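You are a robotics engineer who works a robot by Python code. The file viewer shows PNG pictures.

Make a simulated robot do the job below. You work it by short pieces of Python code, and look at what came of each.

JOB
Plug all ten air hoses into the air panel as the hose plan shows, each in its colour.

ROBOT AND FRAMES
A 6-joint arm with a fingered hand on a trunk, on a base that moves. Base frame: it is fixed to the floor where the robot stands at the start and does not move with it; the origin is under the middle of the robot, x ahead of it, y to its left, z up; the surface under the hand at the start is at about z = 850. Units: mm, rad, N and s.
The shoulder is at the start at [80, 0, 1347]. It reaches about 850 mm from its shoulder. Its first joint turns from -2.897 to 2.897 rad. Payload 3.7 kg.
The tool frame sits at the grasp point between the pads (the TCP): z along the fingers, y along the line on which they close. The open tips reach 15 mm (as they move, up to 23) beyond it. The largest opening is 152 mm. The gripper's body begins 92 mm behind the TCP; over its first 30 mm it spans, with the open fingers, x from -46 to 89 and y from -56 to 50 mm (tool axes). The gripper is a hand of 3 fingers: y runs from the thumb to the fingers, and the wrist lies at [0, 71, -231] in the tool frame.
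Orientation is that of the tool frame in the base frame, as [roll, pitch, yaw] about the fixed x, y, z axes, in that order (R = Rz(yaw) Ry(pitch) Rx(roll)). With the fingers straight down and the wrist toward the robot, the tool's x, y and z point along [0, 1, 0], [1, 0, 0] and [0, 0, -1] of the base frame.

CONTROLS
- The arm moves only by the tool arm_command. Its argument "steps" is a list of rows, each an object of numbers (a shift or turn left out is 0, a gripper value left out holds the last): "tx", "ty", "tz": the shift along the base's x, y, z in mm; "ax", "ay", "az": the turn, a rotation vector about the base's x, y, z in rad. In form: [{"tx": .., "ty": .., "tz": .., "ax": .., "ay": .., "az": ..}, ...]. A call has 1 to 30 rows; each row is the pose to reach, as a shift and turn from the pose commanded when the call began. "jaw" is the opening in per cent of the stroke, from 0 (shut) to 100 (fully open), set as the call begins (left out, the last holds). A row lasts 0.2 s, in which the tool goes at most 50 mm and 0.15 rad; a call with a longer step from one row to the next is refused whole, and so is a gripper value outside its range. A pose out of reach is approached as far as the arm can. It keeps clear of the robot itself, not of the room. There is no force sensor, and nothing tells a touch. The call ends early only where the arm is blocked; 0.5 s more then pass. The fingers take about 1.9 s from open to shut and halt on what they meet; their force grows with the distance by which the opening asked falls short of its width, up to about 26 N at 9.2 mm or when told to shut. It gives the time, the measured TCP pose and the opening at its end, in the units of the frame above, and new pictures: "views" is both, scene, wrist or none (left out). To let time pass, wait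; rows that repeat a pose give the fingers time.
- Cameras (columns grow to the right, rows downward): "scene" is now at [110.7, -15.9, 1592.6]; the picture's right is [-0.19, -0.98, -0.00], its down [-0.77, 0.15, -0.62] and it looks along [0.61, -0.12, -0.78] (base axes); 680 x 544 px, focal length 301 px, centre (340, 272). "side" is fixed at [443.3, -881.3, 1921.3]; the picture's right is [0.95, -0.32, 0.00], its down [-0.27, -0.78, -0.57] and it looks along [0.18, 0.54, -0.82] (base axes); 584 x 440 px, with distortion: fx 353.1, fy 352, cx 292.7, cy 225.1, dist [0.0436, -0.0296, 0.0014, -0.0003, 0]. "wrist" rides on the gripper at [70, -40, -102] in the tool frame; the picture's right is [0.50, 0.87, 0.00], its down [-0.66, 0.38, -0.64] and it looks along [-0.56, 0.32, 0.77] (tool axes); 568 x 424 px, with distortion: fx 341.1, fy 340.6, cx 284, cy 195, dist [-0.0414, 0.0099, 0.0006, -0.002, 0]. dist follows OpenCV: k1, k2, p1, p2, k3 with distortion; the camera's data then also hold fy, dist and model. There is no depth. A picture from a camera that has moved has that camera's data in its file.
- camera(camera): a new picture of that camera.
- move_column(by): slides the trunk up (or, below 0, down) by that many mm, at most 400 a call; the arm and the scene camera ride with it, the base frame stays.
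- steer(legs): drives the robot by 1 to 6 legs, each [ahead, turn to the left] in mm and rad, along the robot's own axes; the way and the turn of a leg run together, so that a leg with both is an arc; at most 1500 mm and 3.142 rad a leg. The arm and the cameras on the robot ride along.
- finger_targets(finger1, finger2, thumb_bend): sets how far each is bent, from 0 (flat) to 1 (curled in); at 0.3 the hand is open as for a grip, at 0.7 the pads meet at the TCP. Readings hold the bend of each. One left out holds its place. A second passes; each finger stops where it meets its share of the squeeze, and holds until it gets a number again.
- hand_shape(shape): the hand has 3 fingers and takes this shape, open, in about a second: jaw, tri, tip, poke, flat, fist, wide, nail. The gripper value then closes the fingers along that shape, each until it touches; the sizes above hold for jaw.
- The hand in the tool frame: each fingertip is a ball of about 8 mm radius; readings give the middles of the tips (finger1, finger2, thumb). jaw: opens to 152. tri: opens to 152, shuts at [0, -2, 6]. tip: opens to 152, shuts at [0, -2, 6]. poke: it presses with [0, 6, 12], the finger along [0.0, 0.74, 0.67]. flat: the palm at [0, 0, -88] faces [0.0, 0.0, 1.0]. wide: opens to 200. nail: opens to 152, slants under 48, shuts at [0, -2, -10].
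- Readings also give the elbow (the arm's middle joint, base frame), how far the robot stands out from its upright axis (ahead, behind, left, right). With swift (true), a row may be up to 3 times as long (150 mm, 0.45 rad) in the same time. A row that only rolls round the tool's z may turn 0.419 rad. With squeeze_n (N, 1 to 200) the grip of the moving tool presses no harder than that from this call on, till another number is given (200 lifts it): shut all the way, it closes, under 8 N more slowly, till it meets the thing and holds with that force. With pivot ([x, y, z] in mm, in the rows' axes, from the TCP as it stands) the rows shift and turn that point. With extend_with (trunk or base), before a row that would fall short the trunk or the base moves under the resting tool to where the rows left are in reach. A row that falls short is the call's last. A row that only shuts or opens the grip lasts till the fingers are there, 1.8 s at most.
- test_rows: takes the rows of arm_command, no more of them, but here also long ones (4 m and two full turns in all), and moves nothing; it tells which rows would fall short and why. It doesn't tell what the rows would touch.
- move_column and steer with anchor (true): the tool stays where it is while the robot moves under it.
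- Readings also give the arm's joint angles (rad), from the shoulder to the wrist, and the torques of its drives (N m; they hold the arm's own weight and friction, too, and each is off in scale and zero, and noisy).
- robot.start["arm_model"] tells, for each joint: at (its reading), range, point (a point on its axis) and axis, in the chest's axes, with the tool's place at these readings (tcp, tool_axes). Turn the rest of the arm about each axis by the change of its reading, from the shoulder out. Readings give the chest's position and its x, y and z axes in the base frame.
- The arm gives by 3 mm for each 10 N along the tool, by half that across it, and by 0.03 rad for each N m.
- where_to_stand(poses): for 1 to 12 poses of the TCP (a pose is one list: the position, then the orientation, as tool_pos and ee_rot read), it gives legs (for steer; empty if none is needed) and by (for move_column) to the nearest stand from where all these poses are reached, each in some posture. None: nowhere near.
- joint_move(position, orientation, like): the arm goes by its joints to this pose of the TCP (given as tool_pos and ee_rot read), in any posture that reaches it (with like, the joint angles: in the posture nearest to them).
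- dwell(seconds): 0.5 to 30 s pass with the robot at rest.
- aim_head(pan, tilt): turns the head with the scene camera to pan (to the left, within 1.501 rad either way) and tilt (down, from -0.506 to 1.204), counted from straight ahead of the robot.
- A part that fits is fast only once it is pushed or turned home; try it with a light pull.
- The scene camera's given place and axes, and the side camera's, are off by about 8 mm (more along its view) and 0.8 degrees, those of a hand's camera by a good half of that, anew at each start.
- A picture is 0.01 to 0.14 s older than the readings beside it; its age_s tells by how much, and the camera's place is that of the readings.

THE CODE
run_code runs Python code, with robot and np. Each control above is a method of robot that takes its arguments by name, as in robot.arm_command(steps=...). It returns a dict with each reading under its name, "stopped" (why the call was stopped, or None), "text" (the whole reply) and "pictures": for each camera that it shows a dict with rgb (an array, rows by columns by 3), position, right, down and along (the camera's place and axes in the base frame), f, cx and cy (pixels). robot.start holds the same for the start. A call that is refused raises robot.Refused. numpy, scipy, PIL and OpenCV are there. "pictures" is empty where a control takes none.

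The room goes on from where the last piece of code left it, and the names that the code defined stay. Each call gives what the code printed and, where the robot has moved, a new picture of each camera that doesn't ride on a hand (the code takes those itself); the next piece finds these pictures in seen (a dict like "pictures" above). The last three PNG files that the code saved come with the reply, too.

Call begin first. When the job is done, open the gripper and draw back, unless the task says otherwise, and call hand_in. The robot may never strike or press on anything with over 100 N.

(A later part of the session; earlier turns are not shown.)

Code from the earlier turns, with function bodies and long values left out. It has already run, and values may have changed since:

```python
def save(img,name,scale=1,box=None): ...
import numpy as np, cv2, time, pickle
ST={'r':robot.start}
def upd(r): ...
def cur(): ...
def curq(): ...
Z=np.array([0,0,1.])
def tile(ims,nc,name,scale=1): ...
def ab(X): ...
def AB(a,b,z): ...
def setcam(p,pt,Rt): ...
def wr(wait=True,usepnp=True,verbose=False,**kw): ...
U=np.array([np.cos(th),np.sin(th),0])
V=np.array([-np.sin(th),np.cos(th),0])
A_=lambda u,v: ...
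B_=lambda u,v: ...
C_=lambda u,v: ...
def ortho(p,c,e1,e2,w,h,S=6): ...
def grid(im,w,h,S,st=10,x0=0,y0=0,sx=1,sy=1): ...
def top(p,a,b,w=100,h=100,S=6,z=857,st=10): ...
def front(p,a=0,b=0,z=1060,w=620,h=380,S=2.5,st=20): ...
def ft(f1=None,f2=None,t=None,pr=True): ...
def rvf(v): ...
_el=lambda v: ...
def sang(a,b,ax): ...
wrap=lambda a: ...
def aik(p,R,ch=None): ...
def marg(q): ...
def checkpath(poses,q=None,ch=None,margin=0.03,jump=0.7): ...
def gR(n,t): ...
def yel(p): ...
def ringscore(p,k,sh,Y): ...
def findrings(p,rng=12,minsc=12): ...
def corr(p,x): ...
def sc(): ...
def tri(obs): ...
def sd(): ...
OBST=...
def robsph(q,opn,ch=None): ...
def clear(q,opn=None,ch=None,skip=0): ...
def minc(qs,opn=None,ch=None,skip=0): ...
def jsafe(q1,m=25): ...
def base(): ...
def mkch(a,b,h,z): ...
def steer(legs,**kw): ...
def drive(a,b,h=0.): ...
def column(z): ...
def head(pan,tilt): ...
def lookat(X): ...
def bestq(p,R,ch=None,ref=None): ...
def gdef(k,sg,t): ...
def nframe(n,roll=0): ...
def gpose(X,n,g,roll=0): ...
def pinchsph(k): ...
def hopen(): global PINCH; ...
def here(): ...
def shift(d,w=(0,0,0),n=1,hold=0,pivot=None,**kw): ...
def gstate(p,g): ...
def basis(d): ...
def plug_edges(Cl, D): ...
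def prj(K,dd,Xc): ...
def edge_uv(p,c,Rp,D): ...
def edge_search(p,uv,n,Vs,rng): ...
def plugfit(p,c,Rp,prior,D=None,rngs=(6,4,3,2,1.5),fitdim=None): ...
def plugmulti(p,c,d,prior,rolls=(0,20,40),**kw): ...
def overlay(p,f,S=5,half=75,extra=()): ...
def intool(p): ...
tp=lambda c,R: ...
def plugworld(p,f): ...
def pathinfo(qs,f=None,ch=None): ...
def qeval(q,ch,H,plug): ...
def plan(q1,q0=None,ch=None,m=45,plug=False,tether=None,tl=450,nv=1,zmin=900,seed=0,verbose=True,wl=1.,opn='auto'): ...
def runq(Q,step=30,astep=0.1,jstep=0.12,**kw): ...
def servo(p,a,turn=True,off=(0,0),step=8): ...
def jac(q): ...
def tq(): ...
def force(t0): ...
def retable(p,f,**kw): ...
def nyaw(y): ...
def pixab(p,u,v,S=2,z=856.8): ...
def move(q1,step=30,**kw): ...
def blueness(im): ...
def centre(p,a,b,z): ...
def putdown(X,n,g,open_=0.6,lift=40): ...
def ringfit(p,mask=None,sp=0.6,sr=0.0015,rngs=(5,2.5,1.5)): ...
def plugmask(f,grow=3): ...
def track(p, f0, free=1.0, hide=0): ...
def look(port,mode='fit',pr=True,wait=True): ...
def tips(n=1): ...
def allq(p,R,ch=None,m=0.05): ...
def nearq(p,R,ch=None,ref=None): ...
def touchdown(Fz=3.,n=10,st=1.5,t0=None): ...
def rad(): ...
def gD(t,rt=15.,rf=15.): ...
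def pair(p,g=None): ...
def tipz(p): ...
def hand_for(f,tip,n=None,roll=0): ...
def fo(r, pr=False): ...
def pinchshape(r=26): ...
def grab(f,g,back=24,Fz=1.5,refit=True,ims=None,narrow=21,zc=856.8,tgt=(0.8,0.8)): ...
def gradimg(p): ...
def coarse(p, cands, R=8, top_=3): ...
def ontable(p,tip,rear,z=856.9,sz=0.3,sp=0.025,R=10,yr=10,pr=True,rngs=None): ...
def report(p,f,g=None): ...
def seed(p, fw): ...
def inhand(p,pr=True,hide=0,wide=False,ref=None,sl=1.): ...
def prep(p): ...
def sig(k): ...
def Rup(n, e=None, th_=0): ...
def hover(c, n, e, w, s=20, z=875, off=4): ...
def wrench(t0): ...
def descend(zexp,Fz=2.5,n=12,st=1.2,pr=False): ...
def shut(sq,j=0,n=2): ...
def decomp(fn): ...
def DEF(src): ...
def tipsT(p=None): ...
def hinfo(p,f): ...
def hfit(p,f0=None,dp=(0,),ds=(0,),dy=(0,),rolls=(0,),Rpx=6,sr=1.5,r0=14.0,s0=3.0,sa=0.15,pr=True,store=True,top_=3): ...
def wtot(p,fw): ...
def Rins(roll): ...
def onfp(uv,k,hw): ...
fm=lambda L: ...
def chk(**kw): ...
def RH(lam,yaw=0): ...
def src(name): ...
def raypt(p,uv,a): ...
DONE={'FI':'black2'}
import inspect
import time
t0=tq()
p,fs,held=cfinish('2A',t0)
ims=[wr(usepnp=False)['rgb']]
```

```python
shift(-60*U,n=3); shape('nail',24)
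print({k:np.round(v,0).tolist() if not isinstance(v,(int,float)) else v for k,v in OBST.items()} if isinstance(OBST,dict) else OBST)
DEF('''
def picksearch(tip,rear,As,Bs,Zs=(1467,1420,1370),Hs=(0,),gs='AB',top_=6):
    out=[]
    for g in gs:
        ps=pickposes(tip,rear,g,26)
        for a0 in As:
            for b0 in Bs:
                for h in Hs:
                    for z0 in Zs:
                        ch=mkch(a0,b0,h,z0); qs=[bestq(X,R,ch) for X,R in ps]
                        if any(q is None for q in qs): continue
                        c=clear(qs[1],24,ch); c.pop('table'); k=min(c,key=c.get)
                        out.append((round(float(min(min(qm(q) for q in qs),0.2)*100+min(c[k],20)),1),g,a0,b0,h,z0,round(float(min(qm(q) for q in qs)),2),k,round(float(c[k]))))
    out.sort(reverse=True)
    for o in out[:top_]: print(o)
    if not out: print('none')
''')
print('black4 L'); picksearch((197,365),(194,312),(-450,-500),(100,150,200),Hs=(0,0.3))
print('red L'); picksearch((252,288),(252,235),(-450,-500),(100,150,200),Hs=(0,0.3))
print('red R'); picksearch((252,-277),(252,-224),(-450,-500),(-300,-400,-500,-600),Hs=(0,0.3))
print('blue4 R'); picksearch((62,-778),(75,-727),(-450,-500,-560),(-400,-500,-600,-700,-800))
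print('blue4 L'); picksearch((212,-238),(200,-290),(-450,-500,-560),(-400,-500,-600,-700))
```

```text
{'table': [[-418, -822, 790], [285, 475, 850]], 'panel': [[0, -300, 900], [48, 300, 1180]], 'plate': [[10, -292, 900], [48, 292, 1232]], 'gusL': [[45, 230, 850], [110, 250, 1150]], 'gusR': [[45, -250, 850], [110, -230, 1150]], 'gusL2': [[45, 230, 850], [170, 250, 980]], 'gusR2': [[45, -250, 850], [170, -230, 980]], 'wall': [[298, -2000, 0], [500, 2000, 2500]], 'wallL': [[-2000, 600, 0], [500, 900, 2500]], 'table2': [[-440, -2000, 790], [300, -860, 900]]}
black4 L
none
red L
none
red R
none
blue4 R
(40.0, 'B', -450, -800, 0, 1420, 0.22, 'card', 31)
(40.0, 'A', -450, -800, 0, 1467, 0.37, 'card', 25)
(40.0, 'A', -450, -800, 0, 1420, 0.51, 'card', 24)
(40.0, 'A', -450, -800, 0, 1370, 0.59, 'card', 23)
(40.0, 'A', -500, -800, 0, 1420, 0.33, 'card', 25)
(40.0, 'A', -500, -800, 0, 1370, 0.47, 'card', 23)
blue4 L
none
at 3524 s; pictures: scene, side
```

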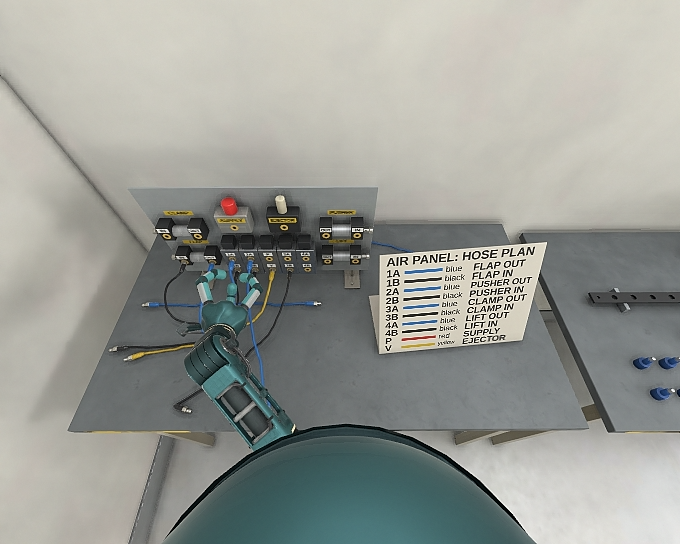

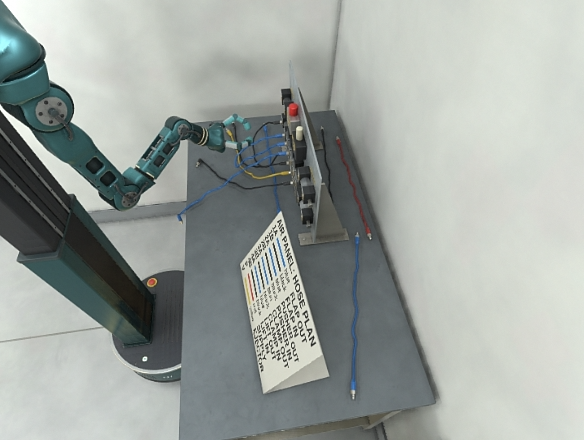

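```python
import types
fl=[(v.__code__.co_filename,k,str(inspect.signature(v))) for k,v in globals().items() if isinstance(v,types.FunctionType) and v.__code__.co_filename.startswith(('code','<'))]
def key(x):
    s=''.join(c for c in x[0] if c.isdigit()); return int(s) if s else 9999
for x in sorted(fl,key=key): print(x[0],x[1]+x[2])
```

```text
0))
<string> rel(d, w=(0, 0, 0), **kw)
<string> goto(p, R=None, step=30, astep=0.1, chk=True, **kw)
<string> grip(j, n=1, **kw)
<string> cam(name)
<string> bad(r)
<string> follow(poses, hold=0, **kw)
<string> line(p0, R0, p1, R1, step=30, astep=0.1)
<string> checkpath(poses, q=None, ch=None, margin=0.03, jump=0.7)
<string> wfk(q)
<string> jposes(q1, step=35, astep=0.11)
<string> jgo(q1, **kw)
<string> lookat(X)
<string> ab(X)
<string> AB(a, b, z)
<string> boxd(P, lo, hi)
<string> handsph(opn)
<string> robsph(q, opn, ch=None)
<string> clear(q, opn=None, ch=None, skip=0)
<string> jsafe(q1, m=25)
<string> rings(p, S=4, th=0.2)
<string> pose3(p)
<string> setcam(p, pt, Rt)
<string> pnp(p, gate=10, sp=0.7, sr=0.0015, verbose=False)
<string> wr(wait=True, usepnp=True, verbose=False, **kw)
<string> rvf(v)
<string> _el(v)
<string> sang(a, b, ax)
<string> wrap(a)
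<string> aik(p, R, ch=None)
<string> marg(q)
<string> gR(n, t)
<string> gpose(X, n, g, roll=0)
<string> pan(v)
<string> yel(p)
<string> ringscore(p, k, sh, Y)
<string> findrings(p, rng=12, minsc=12)
<string> corr(p, x)
<string> hopen()
<string> minc(qs, opn=None, ch=None, skip=0)
<string> base()
<string> mkch(a, b, h, z)
<string> steer(legs, **kw)
<string> drive(a, b, h=0.0)
<string> column(z)
<string> head(pan, tilt)
<string> bestq(X, R, ch=None)
<string> gdef(k, sg, t)
<string> nframe(n, roll=0)
<string> pinchsph(k)
<string> pinchshape(r=26)
<string> basis(d)
<string> plug_edges(Cl, D)
<string> prj(K, dd, Xc)
<string> prep(p)
<string> edge_uv(p, c, Rp, D)
<string> edge_search(p, uv, n, Vs, rng)
<string> plugfit(p, c, Rp, prior, D=None, rngs=(6, 4, 3, 2, 1.5), fitdim=None)
<string> plugmulti(p, c, d, prior, rolls=(0, 20, 40), **kw)
<string> overlay(p, f, S=5, half=75, extra=())
<string> intool(p)
<string> inhand(p, pr=True, hide=0, wide=False, ref=None, sl=1.0)
<string> hand_for(f, tip, n=None, roll=0)
<string> plugworld(p, f)
<string> pathinfo(qs, f=None, ch=None)
<string> qeval(q, ch, H, plug)
<string> plan(q1, q0=None, ch=None, m=45, plug=False, tether=None, tl=450, nv=1, zmin=900, seed=0, verbose=True, wl=1.0, opn='auto')
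<string> runq(Q, step=30, astep=0.1, jstep=0.12, **kw)
<string> move(q1, step=30, **kw)
<string> look(port, mode='fit', pr=True, wait=True)
<string> servo(p, a, turn=True, off=(0, 0), step=8)
<string> ontable(p, tip, rear, z=856.9, sz=0.3, sp=0.025, R=10, yr=10, pr=True, rngs=None)
<string> retable(p, f, **kw)
<string> nyaw(y)
<string> pixab(p, u, v, S=2, z=856.8)
<string> tipz(p)
<string> putdown(a, b, yaw=70, mids=())
<string> ringfit(p, mask=None, sp=0.6, sr=0.0015, rngs=(5, 2.5, 1.5))
<string> plugmask(f, grow=3)
<string> track(p, f0, free=1.0, hide=0)
<string> allq(p, R, ch=None, m=0.05)
<string> nearq(p, R, ch=None, ref=None)
<string> touchdown(Fz=3.0, n=10, st=1.5, t0=None)
<string> grab(f, g, back=24, Fz=1.5, refit=True, ims=None, narrow=21, zc=856.8, tgt=(0.8, 0.8))
<string> pair(p, g=None)
<string> fo(r, pr=False)
<string> gradimg(p)
<string> coarse(p, cands, R=8, top_=3)
<string> report(p, f, g=None)
<string> seed(p, fw)
<string> tipsT(p=None)
<string> hinfo(p, f)
<string> hfit(p, f0=None, dp=(0,), ds=(0,), dy=(0,), rolls=(0,), Rpx=6, sr=1.5, r0=14.0, s0=3.0, sa=0.15, pr=True, store=True, top_=3)
<string> wtot(p, fw)
<string> sidestep(a, b, hm=0.5)
<string> npick(fw, s=21, e=array([-0.5  , -0.866,  0.   ]), w=array([-0.866,  0.5  ,  0.   ]), zt=848.5, sq=(5, 12), off=5.0, dbg=None)
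<string> tipT(f)
<string> gripT(f, p=None)
<string> laydown(Xg, n, open_=24, lift=45, zt=851)
<string> fjoints(T)
<string> support(dn, T=None)
<string> margin(R, f, T=None)
<string> udir(psi)
<string> dpick(fw, back=21, zc=856.8, up=1.2)
<string> via(poses, step=20, astep=0.08, go=True, ch=None, q0=None, start=None, pr=True)
<string> ahead(d, anchor=False)
<string> toa(a, anchor=False)
<string> G_(az, t)
<string> RL(yaw, lam, az=0)
<string> hfit2(p, f0=None, dp=(0,), ds=(0,), dy=(0,), rolls=(0,), Rpx=6, sr=1.5, r0=12.0, s0=4.0, sa=0.2, pr=True, store=True, top_=3, use=(0, 1))
<string> info2(p, f, use=(0, 1), pr=True)
<string> hookpose(f, lam, phi, bh, zh, aT=4.5, dz=0, yaw=0)
<string> handa(P, R)
<string> repivot(f, phi)
<string> Rfor(d, roll)
<string> tipP(f)
<string> portpose(f, port, a, roll=-60)
<string> look3(port, wide=False, hide=False, pr=True, **kw)
<string> shape(nm, j)
<string> drag(A, Bs, R, zt=868.5, lift=45)
<string> qm(q)
<string> standscore(poses, ch)
<string> fitstand(poses, bs=None, pr=True, amax=-540)
<string> setstand(a, b, z, m=None, anchor=False)
<string> _follow0(poses, hold=0, **kw)
<string> pickposes(tip, rear, g, s=22, z0=856.9)
<string> pickopts(tip, rear, bs=None)
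<string> gohover(tip, rear, g, s=22, **kw)
<string> pframe(f, T=None)
<string> pinfo(f)
<string> repiv(f, phi)
<string> Rpin(f, lam, yaw=0)
<string> hookp(f, lam, phi, bh, zh, aT=4.5, dz=0)
<string> pfit(p, f0, wide=0, pr=True, **kw)
<string> pmake(phi, sd, s, o, ox=0, T=None, roll=0)
<string> wire(p, f, S=5, half=60, port=None, gam=0.6)
<string> pstat(port, t0, S=4)
<string> hoseposes(a, b, yaw, k, sg, zs=(905, 847))
<string> hosehover(a, b, yaw, to=None, side=None, dyaw=0)
<string> hosegrab(a, b, yaw, zt=849, sq=5)
<string> hosedrop(up=50)
<string> dopick(fw, s=23.5)
<string> topinch(sq=18, t=0.42)
<string> Rport(f, lam, roll=0)
<string> aimlook(port, refit=True, wide=0, pr=True)
<string> ballview(p, port, S=5, half=45)
<string> slerp(d0, d1, t)
<string> arc(n=9, Ft=4.5, over=1.05)
<string> press(tgt=None, Fmax=21, n=16, step=2.4)
<string> turn(w, pt, n=4, hold=1, d=(0, 0, 0))
<string> seatfit(p, port, deps=(8, 11, 14), pr=True)
<string> Rch(roll=0, down=0, yaw=0)
<string> backup()
<string> cstat(port, t0)
<string> cpush(port, t0, Fmax=35, n=14, step=2.0)
<string> cfinish(port, t0, Fp=-5)
<string> segd(P0, P1, Q0, Q1)
<string> plugclr(P, R, T=None, skip=())
<string> plan_entry(port, roll=0, lam0=42, lam1=52, pr=True)
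<string> ballw(p, f, bias=0.6)
<string> aim()
<string> feed(Fc=2.6)
<string> letgo()
<string> carry(port, mids=(), A=-620, lam=45, back=105, dz=-5, lift=40)
<string> camsearch(cposs, target, opn=100, m=35)
<string> selfclr(q, opn=24, ch=None, deck=False)
<string> hosez(a, b, z, yaw, k, sg)
<string> pposes(tip, rear, g, s=22, z0=256.9, zs=(25, -7))
<string> deckpick(fw, g, s, zt=249.0, op=None)
<string> Rplug(e, w, d, zdir)
<string> laypath(P0, P1, Rtop, Rend, L=528, zend=856, n=10)
<string> topath(P0, Rtop, Rend, pts)
<string> RHa(X, lam, A=None)
<string> Rlean(e, w, y, l)
<string> jcarry(X, R, zmin=885, n=10, bulge=None, go=True, step=13)
<string> hchk()
<string> seatview(p, ports, dep=14.1, S=5, half=45)
<string> park(b=-260, a=-330, z=1060)
<string> survey(b=60, w=900, a=-190, h=480, S=1.7, name='s.png')
<string> nomclr(port, done, rolls=(-40, -25, -12, 0, 12, 25, 40), lam0=42, lam1=52)
<string> regrip(ds)
<string> pickto(fw, s=26, smin=20.8)
<string> enter(port, roll, t=0.2, lam0=42, lam1=52, pinch=True)
<string> tiltfit(p, port, dep, d0=None, wide=True)
<string> seatlook(port, dv=(-25, 45, 50))
<string> chuckon(port, roll=-15, down=3, yaw=0)
<string> chuckpush(port)
<string> chuckoff(up=70)
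<string> nearpose(X, lams, yaws, opn=24, m=25)
<string> zoomside(name='z.png')
<string> unfold(away, pre, up=80)
<string> gostand(a, b, z, m=None)
<string> picklow(fw, zh=866, **kw)
<string> pulltest(Fp=4.0, n=7)
<string> finish(tgt, ref=None)
<string> leave(b=None, z=1040, a=-130, lam=52, first=True)
<string> hosestand(pts, bs=None, As=(-820, -780, -740, -700, -660, -620, -580), Zs=(1467, 1420, 1370), pr=True)
<string> hoseat(a, b, yaw, k, sg)
<string> hosepath(pts, step=12, astep=0.06)
<string> leanpose(X, R, qp, ch=None, tmax=36, mm=0.1)
<string> hoseplan(pts, k, sg, ch=None, q0=None)
<string> dirR(d, roll)
<string> plugplan(wps, ch=None, q0=None, R0=None, dev=(0, 20, 35), cm=25, pr=True, last=None)
<string> repinch(dep=11, s=23.5, off=(-1.0, 1.8), sq=26)
<string> cwiggle(port, t0, F0=22, amps=(1.5, 3.0))
<string> picksearch(tip, rear, As, Bs, Zs=(1467, 1420, 1370), Hs=(0,), gs='AB', top_=6)
at 3524 s; pictures: none, as the robot has not moved
```

```python
ZZ=(1400,1330,1260,1190,1120)
print('black4 L'); picksearch((197,365),(194,312),(-450,),(150,200),ZZ,Hs=(0,0.4,0.8),top_=3)
print('red L'); picksearch((252,288),(252,235),(-450,),(150,200),ZZ,Hs=(0,0.4,0.8),top_=3)
print('red R'); picksearch((252,-277),(252,-224),(-450,),(-350,-400,-450,-500,-550,-600),ZZ,top_=3)
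print('blue4 L'); picksearch((212,-238),(200,-290),(-450,),(-400,-450,-500,-550,-600),ZZ,top_=3)
DEF('''
def grabsearch(a,b,yaw,As,Bs,Zs,Hs=(0,),top_=4):
    out=[]
    for k in range(3):
      for sg in (1,-1):
        ps=hoseposes(a,b,yaw,k,sg,(880,847))
        for a0 in As:
            for b0 in Bs:
                for h in Hs:
                    for z0 in Zs:
                        ch=mkch(a0,b0,h,z0); qs=[bestq(X,R,ch) for X,R in ps]
                        if any(q is None for q in qs): continue
                        c=clear(qs[1],24,ch); c.pop('table'); kk=min(c,key=c.get)
                        out.append((round(float(min(min(qm(q) for q in qs),0.2)*100+min(c[kk],20)),1),k,sg,a0,b0,h,z0,round(float(min(qm(q) for q in qs)),2),kk,round(float(c[kk]))))
    out.sort(reverse=True)
    for o in out[:top_]: print(o)
    if not out: print('none')
''')
print('g red R'); grabsearch(252,-245,90,(-450,),(-350,-400,-450,-500,-550,-600),ZZ)
print('g black4 L'); grabsearch(196,335,90,(-450,),(150,200),ZZ,Hs=(0,0.4,0.8))
print('g black4 R'); grabsearch(130,-160,90,(-450,),(-350,-400,-450,-500,-550,-600),ZZ)
print(OBST.keys(), clear(curq(),24))
```

```text
black4 L
(7.6, 'B', -450, 200, 0.8, 1120, 0.22, 'gusL2', -12)
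(7.5, 'B', -450, 200, 0.4, 1190, 0.25, 'gusL2', -12)
(4.9, 'B', -450, 200, 0.8, 1190, 0.17, 'gusL2', -12)
red L
none
red R
(-48.6, 'A', -450, -350, 0, 1120, 0.11, 'wall', -60)
(-56.4, 'A', -450, -400, 0, 1120, 0.03, 'wall', -60)
blue4 L
(-62.6, 'B', -450, -400, 0, 1120, 0.11, 'panel', -74)
(-64.0, 'B', -450, -400, 0, 1190, 0.06, 'panel', -71)
g red R
(-38.3, 2, -1, -450, -450, 0, 1120, 0.19, 'card', -57)
(-44.0, 1, 1, -450, -350, 0, 1120, 0.14, 'wall', -58)
(-44.5, 2, -1, -450, -450, 0, 1190, 0.1, 'card', -55)
(-44.7, 2, -1, -450, -400, 0, 1190, 0.13, 'panel', -58)
g black4 L
(15.4, 0, 1, -450, 200, 0.8, 1120, 0.23, 'gusL2', -5)
(15.3, 0, 1, -450, 200, 0.4, 1190, 0.26, 'gusL2', -5)
(14.5, 0, 1, -450, 200, 0.8, 1190, 0.19, 'gusL2', -5)
(11.1, 0, 1, -450, 200, 0.4, 1120, 0.16, 'gusL2', -5)
g black4 R
(-42.7, 1, 1, -450, -350, 0, 1330, 0.42, 'panel', -63)
(-44.0, 0, -1, -450, -450, 0, 1190, 0.13, 'panel', -57)
(-45.3, 1, 1, -450, -400, 0, 1330, 0.35, 'panel', -65)
(-45.5, 1, 1, -450, -350, 0, 1400, 0.22, 'panel', -66)
dict_keys(['table', 'panel', 'plate', 'gusL', 'gusR', 'gusL2', 'gusR2', 'wall', 'wallL', 'table2']) {'table': np.float64(212.3049938993688), 'panel': np.float64(117.74729918345513), 'plate': np.float64(127.74729918345514), 'gusL': np.float64(234.49954139079622), 'gusR': np.float64(299.18612558512365), 'gusL2': np.float64(265.7572264418074), 'gusR2': np.float64(328.33766102219766), 'wall': np.float64(415.74729918345514), 'wallL': np.float64(462.6882123004551), 'table2': np.float64(672.0553166518919), 'card': np.float64(298.74058777531417)}
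at 3524 s; pictures: none, as the robot has not moved
```

```python
DEF('''
def insmarg(port,roll,ch):
    m=1
    for lam,da in ((42,-15),(52,0),(52,-60)):
        q=bestq(PORT[port]+(da-25)*U+5*Z,rv(U*np.radians(roll))@RH(lam,2),ch)
        if q is None: return -1
        m=min(m,qm(q))
    return round(float(m),2)
''')
for port,ro in (('P',39),('3A',39),('4B',35)):
  for b0 in (200,100,0):
    print(port,b0,[(a0,h,insmarg(port,ro,mkch(a0,b0,h,1467))) for a0 in (-700,-620) for h in (0,-0.4,-0.8)])
print(robot.start['arm_model']['axis'],robot.start['arm_model']['point'])
decomp(drag); decomp(sidestep); decomp(drive)
```

```text
P 200 [(-700, 0, -1), (-700, -0.4, -1), (-700, -0.8, -1), (-620, 0, 0.08), (-620, -0.4, 0.09), (-620, -0.8, 0.13)]
P 100 [(-700, 0, -1), (-700, -0.4, 0.05), (-700, -0.8, -1), (-620, 0, 0.06), (-620, -0.4, 0.07), (-620, -0.8, 0.13)]
P 0 [(-700, 0, 0.27), (-700, -0.4, 0.28), (-700, -0.8, 0.2), (-620, 0, 0.1), (-620, -0.4, 0.15), (-620, -0.8, 0.21)]
3A 200 [(-700, 0, -1), (-700, -0.4, -1), (-700, -0.8, -1), (-620, 0, -1), (-620, -0.4, -1), (-620, -0.8, -1)]
3A 100 [(-700, 0, -1), (-700, -0.4, -1), (-700, -0.8, -1), (-620, 0, 0.07), (-620, -0.4, 0.08), (-620, -0.8, 0.12)]
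3A 0 [(-700, 0, 0.16), (-700, -0.4, 0.19), (-700, -0.8, 0.12), (-620, 0, 0.07), (-620, -0.4, 0.1), (-620, -0.8, 0.16)]
4B 200 [(-700, 0, -1), (-700, -0.4, -1), (-700, -0.8, -1), (-620, 0, -1), (-620, -0.4, -1), (-620, -0.8, -1)]
4B 100 [(-700, 0, -1), (-700, -0.4, -1), (-700, -0.8, -1), (-620, 0, -1), (-620, -0.4, -1), (-620, -0.8, 0.02)]
4B 0 [(-700, 0, -1), (-700, -0.4, -1), (-700, -0.8, -1), (-620, 0, 0.23), (-620, -0.4, 0.24), (-620, -0.8, 0.3)]
[[0.0, -0.0002, -1.0], [-0.7123, -0.7019, 0.0001], [0.0, 0.0, 0.0], [-0.7123, -0.7019, 0.0001], [0.7015, -0.7119, -0.0334], [-0.6025, -0.6174, 0.5057], [-0.6428, -0.0002, -0.766]] [[80.0, 0.2, 98.3], [80.0, 0.2, 0.1], [147.4, -68.3, -35.2], [313.3, -236.6, -84.7], [371.2, -295.4, -122.5], [496.1, -422.1, -128.5], [451.1, -422.1, -182.1]]
np .array L0 (0, 0, 6.0) c1 =>tipc AB A 0 [] A 1 [] zt c3 R tipc @ - =>X
via X 30 Z * + R L2 L1 25 ('step',) c2 via X 8 Z * + R L2 L1 10 ('step',) c2 upd robot .dwell 0.5 ('seconds',) c1 c1 tq c0 =>t0
range 4 c1 =>i
shift (0, 0, -2) 1 ('hold',) c2 force t0 c1 =>F
F 2 [] -8 bool(<) ?
print 'pressed at' cur c0 0 [] R tipc @ + 2 [] .round 1 c1 F .round 1 c1 c3 np .array A float c2 =>prev
Bs =>B
np .array B float c2 prev - =>v np .array B float c2 =>prev
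shift v 0 [] U * v 1 [] V * + int np .ceil np .linalg .norm v c1 6 / c1 c1 ('n',) c2
shift 0 0 lift L3 3 ('n',) c2 ret
base c0 =>('a0', 'b0') =>('h0', 'z0') b b0 - =>db
abs db c1 8 bool(<) ? drive a b 0 c3 ret
abs db c1 abs a a0 - c1 np .tan hm c1 * bool(<) ?
np .arctan db a a0 - / c1 =>('h', 'a0') b0 h L3 a b h L3 a b 0 L3 L3 =>W None =>am
a0 a + 2 / abs db c1 2 / np .tan hm c1 / - =>('am', 'b0') np .sign db c1 a0 am - * np .tan hm c1 * + =>bm np .sign db c1 hm * =>s_
a0 b0 s_ neg L3 am bm s_ neg L3 am bm s_ L3 a b s_ L3 a b 0 L3 L5 =>W
curq c0 =>q np .array a0 b0 h0 L3 c1 =>w0 (1000000000.0, '') =>m
W =>w
np .linspace 0.2 1 5 c3 =>t
w0 np .array w c1 w0 - t * + =>x min m minc q L1 hopen c0 mkch x 0 [] x 1 [] x 2 [] z0 c4 c3 c2 =>m
np .array w c1 =>w0
m 0 [] 35 bool(<) ? print 'sidestep: arm too near' m c2 Halt c0
am ? drive am bm np .arctan2 b bm - a am - c2 c3
drive a b 0 c3 ret
base c0 =>('a0', 'b0') =>('h0', '_') np .hypot a a0 - b b0 - c2 =>dd L0 =>legs
dd 8 bool(>) ?
np .arctan2 b b0 - a a0 - c2 =>an
abs wrap an c1 c1 np .pi 2 / 0.001 + bool(>) ? wrap an np .pi + c1 =>('an', 'dd') neg =>dd
abs wrap an h0 - c1 c1 0.01 bool(>) ? legs .append 0 wrap an h0 - c1 L2 c1
legs .append dd 0 L2 c1 an =>h0
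abs wrap h h0 - c1 c1 0.01 bool(>) ? legs .append 0 wrap h h0 - c1 L2 c1
legs ? steer legs c1
print 'base' np .array base c0 c1 c2 ret
at 3524 s; pictures: none, as the robot has not moved
```

```python
picksearch((197,365),(194,312),(-450,),(200,),(1330,1260,1220,1190,1150,1120),top_=4)
for tp in ((170,400),(150,420),(120,420),(100,400)):
    print(tp); picksearch(tp,(tp[0]-3,tp[1]-53),(-450,-500),(200,),(1400,1330,1260,1190,1120),gs='B',top_=2)
DEF('''
def touchsearch(a,b,z,As,Bs,Zs,leans=(20,30,40,50,60),azs=range(-180,180,20),top_=5,opn=0):
    out=[]; tipc=np.array([0,0,6.]); R0=hoseposes(0,0,90,0,1,(880,))[0][1]
    for a0 in As:
      for b0 in Bs:
        for z0 in Zs:
          ch=mkch(a0,b0,0,z0)
          for l in leans:
            for az in azs:
              for sp in range(0,360,30):
                R=rv(np.cross(-Z,nyaw(np.radians(az)))*np.radians(l))@rv(Z*np.radians(sp))@R0
                X=AB(a,b,z)-R@tipc; q=bestq(X,R,ch)
                if q is None or qm(q)<0.08: continue
                c=clear(q,opn,ch); ct=c.pop('table'); kk=min(c,key=c.get)
                out.append((round(float(min(qm(q),0.2)*100+min(c[kk],25)+min(ct,0)-0.1*l),1),a0,b0,z0,l,az,sp,round(float(qm(q)),2),kk,round(float(c[kk])),round(float(ct))))
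    out.sort(reverse=True)
    for o in out[:top_]: print(o)
    return out
def Rtouch(l,az,sp):
    return rv(np.cross(-Z,nyaw(np.radians(az)))*np.radians(l))@rv(Z*np.radians(sp))@hoseposes(0,0,90,0,1,(880,))[0][1]
''')
t=time.time(); o=touchsearch(252,262,872,(-450,),(200,),(1330,1260,1190),azs=range(-100,60,20)); print(time.time()-t)
t=time.time(); o=touchsearch(252,-252,872,(-450,),(-400,-500,-600),(1400,1330),azs=range(-60,100,20)); print(time.time()-t)
```

```text
(0.5, 'B', -450, 200, 0, 1190, 0.23, 'panel', -20)
(-1.8, 'B', -450, 200, 0, 1150, 0.16, 'panel', -18)
(-2.1, 'B', -450, 200, 0, 1220, 0.18, 'panel', -20)
(-5.1, 'B', -450, 200, 0, 1120, 0.12, 'panel', -17)
(170, 400)
(24.9, 'B', -450, 200, 0, 1260, 0.19, 'panel', 6)
(20.8, 'B', -450, 200, 0, 1190, 0.14, 'panel', 7)
(150, 420)
(40.0, 'B', -450, 200, 0, 1260, 0.22, 'panel', 25)
(31.9, 'B', -500, 200, 0, 1120, 0.12, 'panel', 31)
(120, 420)
(32.7, 'B', -450, 200, 0, 1330, 0.24, 'panel', 13)
(27.9, 'B', -500, 200, 0, 1190, 0.15, 'panel', 13)
(100, 400)
(10.2, 'B', -450, 200, 0, 1330, 0.23, 'panel', -10)
(10.2, 'B', -500, 200, 0, 1260, 0.21, 'panel', -10)
(37.4, -450, 200, 1190, 50, -60, 30, 0.26, 'gusL2', 22, 8)
(35.7, -450, 200, 1190, 60, -60, 60, 0.29, 'wall', 22, 1)
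(33.7, -450, 200, 1190, 60, -60, 30, 0.15, 'gusL2', 29, 5)
(30.3, -450, 200, 1260, 60, -60, 60, 0.15, 'wall', 22, 1)
(25.9, -450, 200, 1190, 40, -60, 30, 0.32, 'panel', 10, 9)
1.2095143795013428
(-13.5, -450, -400, 1400, 20, 20, 90, 0.11, 'panel', -22, 11)
(-15.8, -450, -400, 1330, 30, 20, 90, 0.34, 'card', -33, 11)
(-19.4, -450, -500, 1330, 20, 20, 60, 0.18, 'panel', -35, 11)
(-19.7, -450, -500, 1330, 30, 20, 90, 0.18, 'card', -34, 11)
(-19.8, -450, -400, 1330, 50, 60, 30, 0.34, 'card', -35, 8)
0.9164218902587891
at 3524 s; pictures: none, as the robot has not moved
```

```python
gostand(-620,200,1467); print(base(),ab(cur()[0]))
o=touchsearch(195,340,872,(-450,),(200,),(1260,1190),leans=(20,30,40,50),azs=range(-100,60,20))
o=touchsearch(148,397,872,(-450,),(200,),(1260,1190),leans=(20,30,40,50),azs=range(-100,60,20))
```

```text
plan ok True min clr 149 len 263 zmax 1111 
base [-1038.185   -28.663     0.502  1466.4  ]
base [-623.486  198.876   -0.002 1465.9  ]
(np.float64(-623.4861923571218), np.float64(198.87563607222467), np.float64(-0.0020725205108922395), np.float64(1465.9)) [-173.004  196.568 1067.9  ]
(43.0, -450, 200, 1260, 20, -40, 0, 0.32, 'gusL2', 26, 11)
(43.0, -450, 200, 1260, 20, -60, 30, 0.37, 'gusL2', 32, 11)
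(43.0, -450, 200, 1260, 20, -80, 30, 0.23, 'panel', 30, 10)
(43.0, -450, 200, 1190, 20, -40, 0, 0.32, 'gusL2', 26, 11)
(43.0, -450, 200, 1190, 20, -60, 30, 0.46, 'gusL2', 32, 11)
(43.0, -450, 200, 1260, 20, 20, 30, 0.64, 'gusL2', 34, 11)
(43.0, -450, 200, 1260, 20, 0, 60, 0.32, 'panel', 36, 12)
(43.0, -450, 200, 1260, 20, 0, 30, 0.63, 'panel', 43, 11)
(43.0, -450, 200, 1260, 20, -20, 60, 0.3, 'panel', 54, 11)
(43.0, -450, 200, 1260, 20, -20, 30, 0.6, 'panel', 48, 11)
at 3539 s; pictures: scene, side
```

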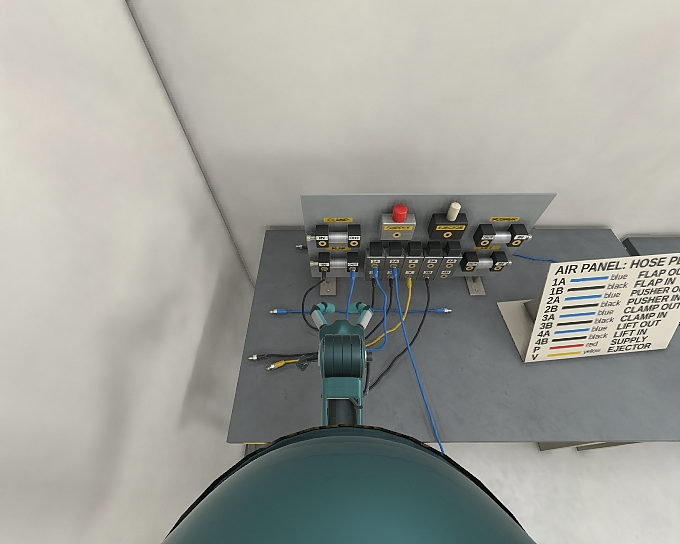

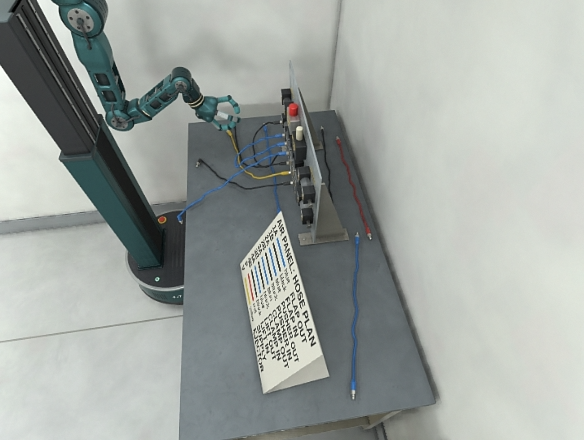

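```python
RT=Rtouch(20,-30,30); ch=mkch(-450,199,0,1260); qL=bestq(AB(150,410,960),RT,ch); print(qL.round(2))
for a0,z0 in ((-623,1467),(-560,1467),(-500,1467),(-450,1467),(-450,1400),(-450,1330),(-450,1260)):
    c=clear(qL,24,mkch(a0,199,0,z0)); k=min(c,key=c.get); print(a0,z0,k,round(c[k]))
move(qL)
toa(-450,False); column(1260); print(base(),ab(cur()[0]))
p=wr(usepnp=False); save(p['rgb'],'b.png',1.2); save(top(p,190,330,320,240,3,z=856,st=20),'a.png',1)
```

```text
[-0.62  0.73  1.47 -0.91 -1.57 -2.31]
-623 1467 wallL 67
-560 1467 plate 56
-500 1467 plate 58
-450 1467 wallL 67
-450 1400 wallL 67
-450 1330 panel 63
-450 1260 panel 63
plan ok True min clr 45 len 274 zmax 1164 
!! stopped in leg 1: the robot was blocked (the scanner: something stands in the base's way); the commanded pose is now the measured one []
Traceback (most recent call last):
  File "code473", line 5, in <module>
    toa(-450,False); column(1260); print(base(),ab(cur()[0]))
    ~~~^^^^^^^^^^^^
Halt
at 3549 s; pictures: scene, side
```

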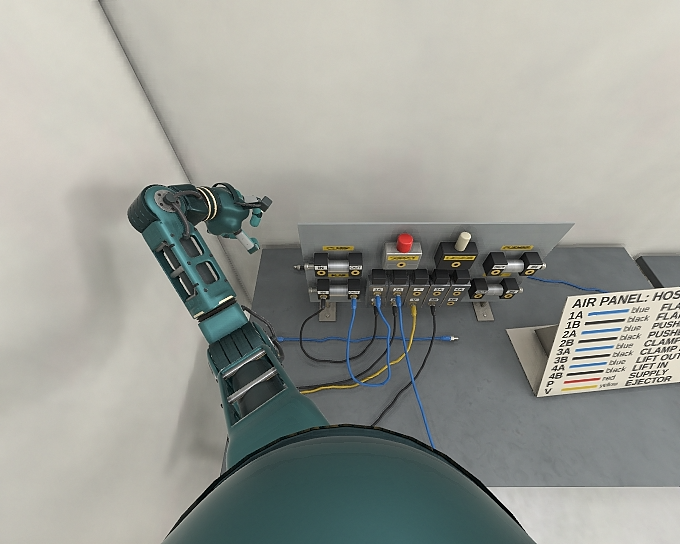

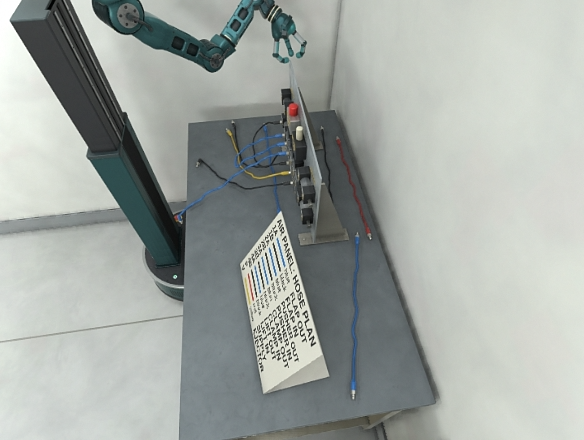

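```python
print(base(),ab(cur()[0])); print(ST['r']['text'][:900])
save(sd()['rgb'],'a.png',3,box=(90,150,260,320))
```

```text
(np.float64(-532.2147359152715), np.float64(199.9578740236066), np.float64(-0.0015626450623758004), np.float64(1467.3)) [  66.732  410.852 1165.6  ]
time: 3549.3
tool_pos: [888.6, 381.6, 1165.6]
ee_rot: [-2.789, 0.002, -2.282]
opening: 35.9
shape: nail
bend: [0.66, 0.66, 0.52]
fingertips: [[22.0, 13.2, -9.9], [-23.7, 13.0, -9.9], [-0.4, -26.4, -9.9]]
joint angles: [-0.628, 0.724, 0.0, 1.464, -0.915, -1.571, -2.299]
joint torques: [-2.79, 16.47, 0.97, 6.7, -0.45, 0.45, -0.23]
elbow: [565.4, 376.0, 1234.2]
trunk travel left (down, up): [-828.0, 12.0]
robot x, y, heading: [258.6, 287.0, -0.187]
stands out: [656.0, 268.0, 346.0, 304.0]
chest position: [261.0, 285.0, 1467.3]
chest axes: [[0.9825, -0.1863, 0.0], [0.1863, 0.9825, -0.0001], [0.0, 0.0001, 1.0]]
head pan, tilt: [0.0, 0.951]
stopped in leg 1: the robot was blocked (the scanner: something stands in the base's way); the commanded pose is now the measured one
at 3549 s; pictures: a.png
```

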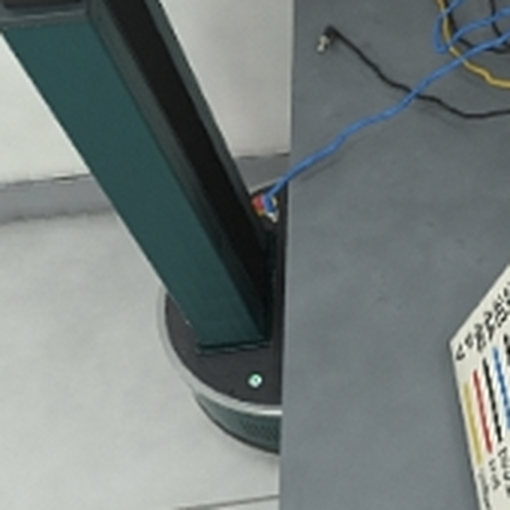

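```python
for a0,b0 in ((-532,200),(-450,150),(-450,120)):
    print('stand',a0,b0)
    o=touchsearch(195,340,872,(a0,),(b0,),(1260,1190,1120),leans=(20,30,40,50),azs=range(-100,60,20),top_=2)
    o=touchsearch(252,262,872,(a0,),(b0,),(1260,1190,1120),leans=(40,50,60,65),azs=range(-100,0,10),top_=2)
    for tp in ((150,420),(130,440),(100,450),(60,450)):
        print(tp,end=' '); picksearch(tp,(tp[0]-3,tp[1]-53),(a0,),(b0,),(1330,1260,1190,1120),gs='B',top_=1)
```

```text
stand -532 200
(42.0, -532, 200, 1260, 30, -40, 60, 0.27, 'panel', 37, 10)
(42.0, -532, 200, 1190, 30, -40, 60, 0.21, 'panel', 37, 10)
(35.7, -532, 200, 1120, 60, -50, 60, 0.24, 'panel', 22, 1)
(34.4, -532, 200, 1120, 65, -50, 60, 0.21, 'gusL2', 24, -4)
(150, 420) none
(130, 440) none
(100, 450) (33.0, 'B', -532, 200, 0, 1120, 0.13, 'panel', 24)
(60, 450) (40.0, 'B', -532, 200, 0, 1260, 0.2, 'panel', 22)
stand -450 150
(42.0, -450, 150, 1260, 30, -40, 30, 0.36, 'gusL2', 33, 11)
(42.0, -450, 150, 1260, 30, -60, 60, 0.35, 'panel', 28, 9)
(31.8, -450, 150, 1120, 60, -60, 30, 0.17, 'panel', 21, 5)
(28.0, -450, 150, 1120, 65, -60, 30, 0.11, 'panel', 24, 0)
(150, 420) (22.6, 'B', -450, 150, 0, 1190, 0.12, 'panel', 11)
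(130, 440) (32.0, 'B', -450, 150, 0, 1260, 0.12, 'panel', 30)
(100, 450) (30.8, 'B', -450, 150, 0, 1260, 0.11, 'panel', 24)
(60, 450) (35.3, 'B', -450, 150, 0, 1330, 0.15, 'panel', 22)
stand -450 120
(42.0, -450, 120, 1260, 30, -40, 30, 0.27, 'gusL2', 33, 11)
(42.0, -450, 120, 1190, 30, -40, 30, 0.39, 'gusL2', 33, 11)
(27.9, -450, 120, 1120, 65, -50, 30, 0.21, 'panel', 14, 4)
(24.5, -450, 120, 1120, 60, -50, 30, 0.25, 'gusL2', 11, 7)
(150, 420) (10.8, 'B', -450, 120, 0, 1190, 0.08, 'panel', 3)
(130, 440) (31.1, 'B', -450, 120, 0, 1190, 0.11, 'panel', 22)
(100, 450) (32.6, 'B', -450, 120, 0, 1260, 0.13, 'panel', 24)
(60, 450) (34.9, 'B', -450, 120, 0, 1330, 0.15, 'panel', 22)
at 3549 s; pictures: none, as the robot has not moved
```

```python
for z0 in (1400,1330,1260):
    c=clear(curq(),24,mkch(-532,200,0,z0)); k=min(c,key=c.get); print(z0,k,round(c[k]))
column(1260); RT=Rtouch(30,-40,60)
q=bestq(AB(160,380,930),RT); print(q,qm(q)); move(q)
p=wr(usepnp=False); save(p['rgb'],'b.png',1.2); save(top(p,190,330,320,240,3,z=856,st=20),'a.png',1); print(ab(ST['r']['elbow']))
```

```text
1400 plate 40
1330 panel 32
1260 panel 32
[-0.498  0.784  1.134 -0.766 -1.049 -2.703] 0.2990746864771596
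plan ok True min clr 31 len 153 zmax 959 
[-218.084  329.732 1045.1  ]
at 3556 s; pictures: scene, side, b.png, a.png
```

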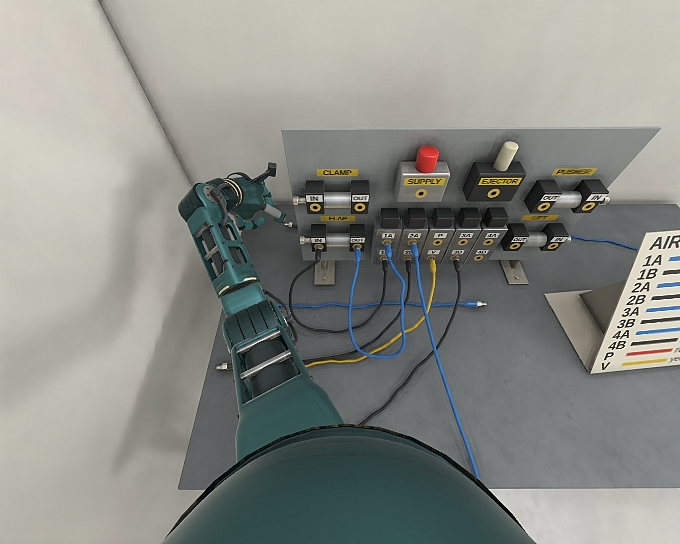

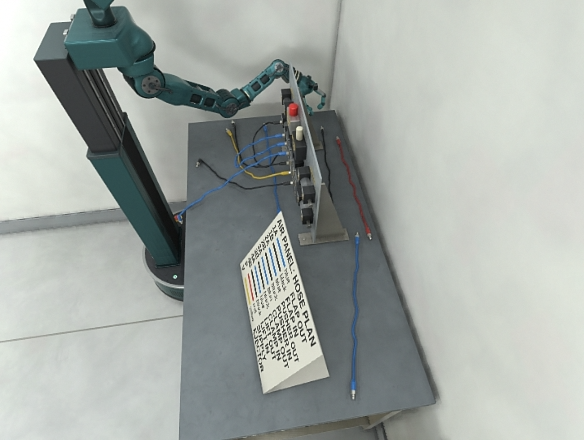

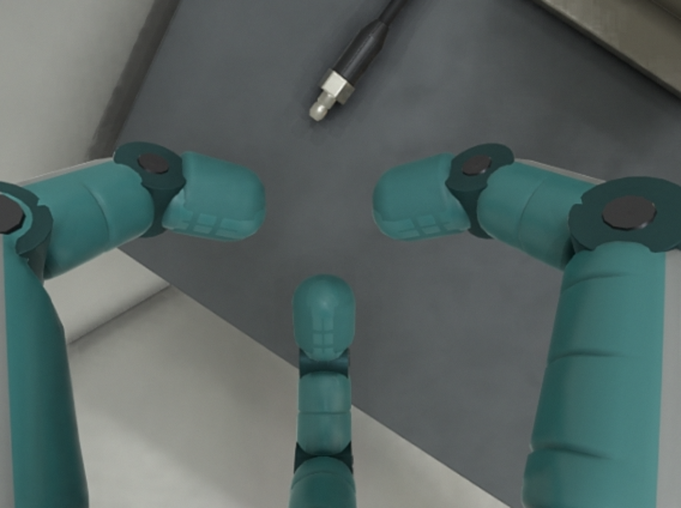

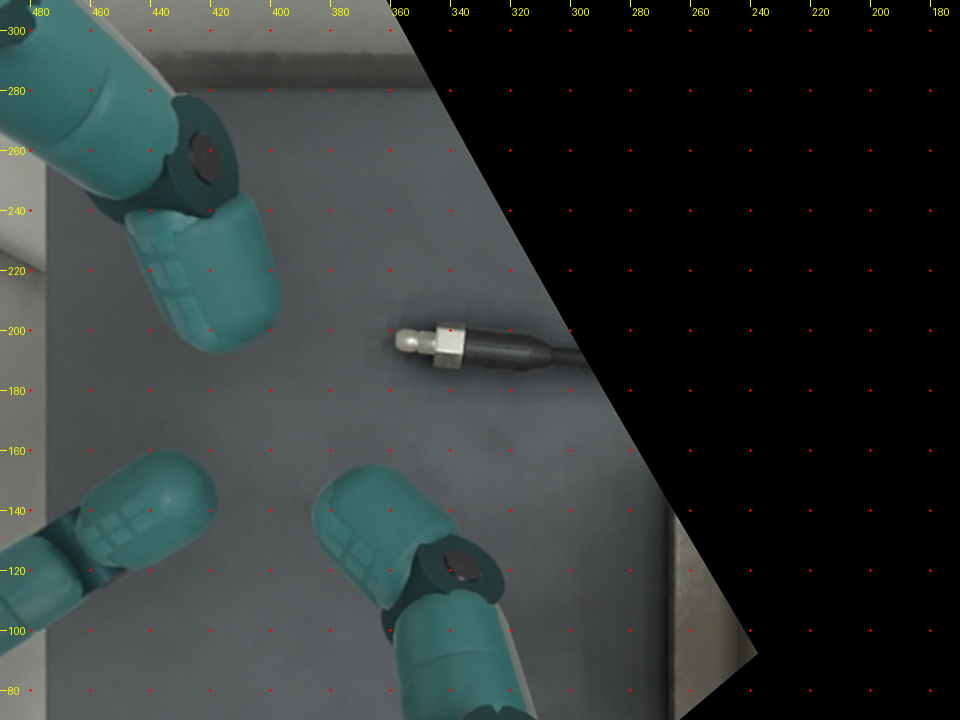

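```python
DEF('''
TJ=np.array([[7,4,6.],[-7,4,6.],[0,-8,6.]])
def straddle(R):
    W=TJ@R.T; i=np.argsort(W[:,2]); v=W[i[0]]-W[i[1]]
    return TJ[i[:2]].mean(0),abs(v[2]),np.degrees(np.arctan2(v@V,v@U))%180
def dragsearch(pts,yaw,Zs=(1260,1190,1120),leans=(20,30,40,50,60),azs=range(-110,0,10),top_=5):
    out=[]; a0,b0=base()[:2]
    for z0 in Zs:
        ch=mkch(a0,b0,0,z0)
        for l in leans:
            for az in azs:
                for sp in range(0,360,10):
                    R=Rtouch(l,az,sp); m,dz,an=straddle(R)
                    if dz>1.6: continue
                    qs=[]
                    for (a,b,z) in [pts[0]+(900,)]+[x+(869,) for x in pts]:
                        q=bestq(AB(a,b,z)-R@m,R,ch)
                        if q is None or qm(q)<0.06 or (qs and np.abs(q-qs[-1]).max()>1.2): qs=None; break
                        qs.append(q)
                    if qs is None: continue
                    cs=[clear(q,0,ch) for q in qs]; ct=min(c.pop('table') for c in cs); cc,kk=min((c[k],k) for c in cs for k in c)
                    perp=abs((an-yaw)%180-90)
                    out.append((round(float(min(min(qm(q) for q in qs),0.2)*100+min(cc,22)*1.5+min(ct,0)-0.1*l-0.25*perp),1),z0,l,az,sp,round(float(min(qm(q) for q in qs)),2),kk,round(float(cc)),round(float(ct)),round(perp)))
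    out.sort(reverse=True)
    for o in out[:top_]: print(o)
    return out
''')
t=time.time(); o=dragsearch([(194,324),(150,390),(85,415)],85); print(time.time()-t)
o=dragsearch([(252,255),(215,350),(150,400)],90,leans=(50,55,60,65),azs=range(-80,-20,5))
```

```text
(43.3, 1120, 40, -70, 100, 0.19, 'panel', 31, 9, 17)
(42.2, 1190, 40, -60, 110, 0.26, 'panel', 23, 10, 27)
(42.2, 1120, 40, -60, 110, 0.33, 'panel', 23, 10, 27)
(39.3, 1190, 50, -60, 120, 0.22, 'wallL', 31, 10, 35)
(39.3, 1120, 50, -60, 120, 0.3, 'wallL', 31, 10, 35)
3.7200639247894287
(11.1, 1120, 65, -55, 120, 0.2, 'panel', 4, 9, 33)
(1.6, 1120, 65, -55, 130, 0.16, 'panel', 1, 9, 37)
(-0.9, 1120, 60, -55, 120, 0.21, 'panel', -5, 10, 32)
(-9.3, 1120, 65, -50, 130, 0.29, 'panel', -9, 10, 40)
(-12.6, 1120, 60, -55, 130, 0.17, 'panel', -9, 10, 37)
at 3556 s; pictures: none, as the robot has not moved
```

```python
for yw in (90,105,120,135):
  for c in ((130,410),(100,420),(70,420),(30,420)):
    d=np.array([np.cos(np.radians(yw)),np.sin(np.radians(yw))]); tp=np.array(c)+36*d
    print(yw,c,end=' '); picksearch(tuple(tp),tuple(tp-53*d),(-532,),(200,),(1400,1330,1260,1190,1120),gs='B',top_=1)
```

```text
90 (130, 410) none
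90 (100, 420) (33.9, 'B', -532, 200, 0, 1120, 0.14, 'panel', 29)
90 (70, 420) (33.9, 'B', -532, 200, 0, 1190, 0.14, 'panel', 26)
90 (30, 420) (38.0, 'B', -532, 200, 0, 1330, 0.18, 'panel', 27)
105 (130, 410) (28.3, 'B', -532, 200, 0, 1120, 0.08, 'panel', 53)
105 (100, 420) (40.0, 'B', -532, 200, 0, 1120, 0.23, 'panel', 34)
105 (70, 420) (40.0, 'B', -532, 200, 0, 1260, 0.25, 'panel', 20)
105 (30, 420) (39.6, 'B', -532, 200, 0, 1330, 0.28, 'panel', 20)
120 (130, 410) (40.0, 'B', -532, 200, 0, 1120, 0.22, 'panel', 49)
120 (100, 420) (40.0, 'B', -532, 200, 0, 1190, 0.3, 'panel', 49)
120 (70, 420) (40.0, 'B', -532, 200, 0, 1260, 0.34, 'panel', 27)
120 (30, 420) (38.4, 'B', -532, 200, 0, 1260, 0.36, 'panel', 18)
135 (130, 410) (40.0, 'B', -532, 200, 0, 1190, 0.24, 'panel', 42)
135 (100, 420) (40.0, 'B', -532, 200, 0, 1260, 0.27, 'panel', 59)
135 (70, 420) (40.0, 'B', -532, 200, 0, 1330, 0.25, 'panel', 45)
135 (30, 420) (40.0, 'B', -532, 200, 0, 1400, 0.22, 'panel', 24)
at 3556 s; pictures: none, as the robot has not moved
```

```python
DEF('''
def pdrag(pts,R,zt=869,Fz=5,lift=40,ims=None):
    m=straddle(R)[0]; X=AB(pts[0][0],pts[0][1],zt)-R@m
    q=bestq(X+30*Z,R)
    if np.abs(q-curq()).max()>0.3: move(q)
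    via([(X+30*Z,R)],step=20); via([(X+7*Z,R)],step=8); upd(robot.dwell(seconds=0.6)); t0=tq()
    for i in range(9):
        shift((0,0,-1.8),hold=2); F=force(t0)
        if F[2]<-Fz: break
    print('pressed at',(cur()[0]+R@m)[2].round(1),F.round(1)); prev=np.array(pts[0],float)
    if ims is not None: ims.append(wr(usepnp=False)['rgb'])
    for B in pts[1:]:
        v=np.array(B,float)-prev; prev=np.array(B,float); P,_=cur()
        if not via([(P+v[0]*U+v[1]*V,R)],go=False)[0]: print('no way'); break
        shift(v[0]*U+v[1]*V,n=int(np.ceil(np.linalg.norm(v)/6)),hold=1)
        if ims is not None: ims.append(wr(usepnp=False)['rgb'])
    shift((0,0,lift),n=3,hold=1)
''')
shift(70*Z,n=3); column(1190); shape('jaw',0); RT=Rtouch(40,-60,110); ims=[]
print(ab(cur()[0]))
pdrag([(194,324),(165,375),(105,412)],RT,ims=ims); tile(ims,3,'b.png',0.8)
p=wr(usepnp=False); save(top(p,130,380,320,240,3,z=856,st=20),'a.png',1)
```

```text
[160.752 379.992 923.7  ]
plan ok True min clr 25 len 396 zmax 1008 
pressed at 872.5 [-0.8  0.4 -6.7]
at 3590 s; pictures: scene, side, b.png, a.png
```

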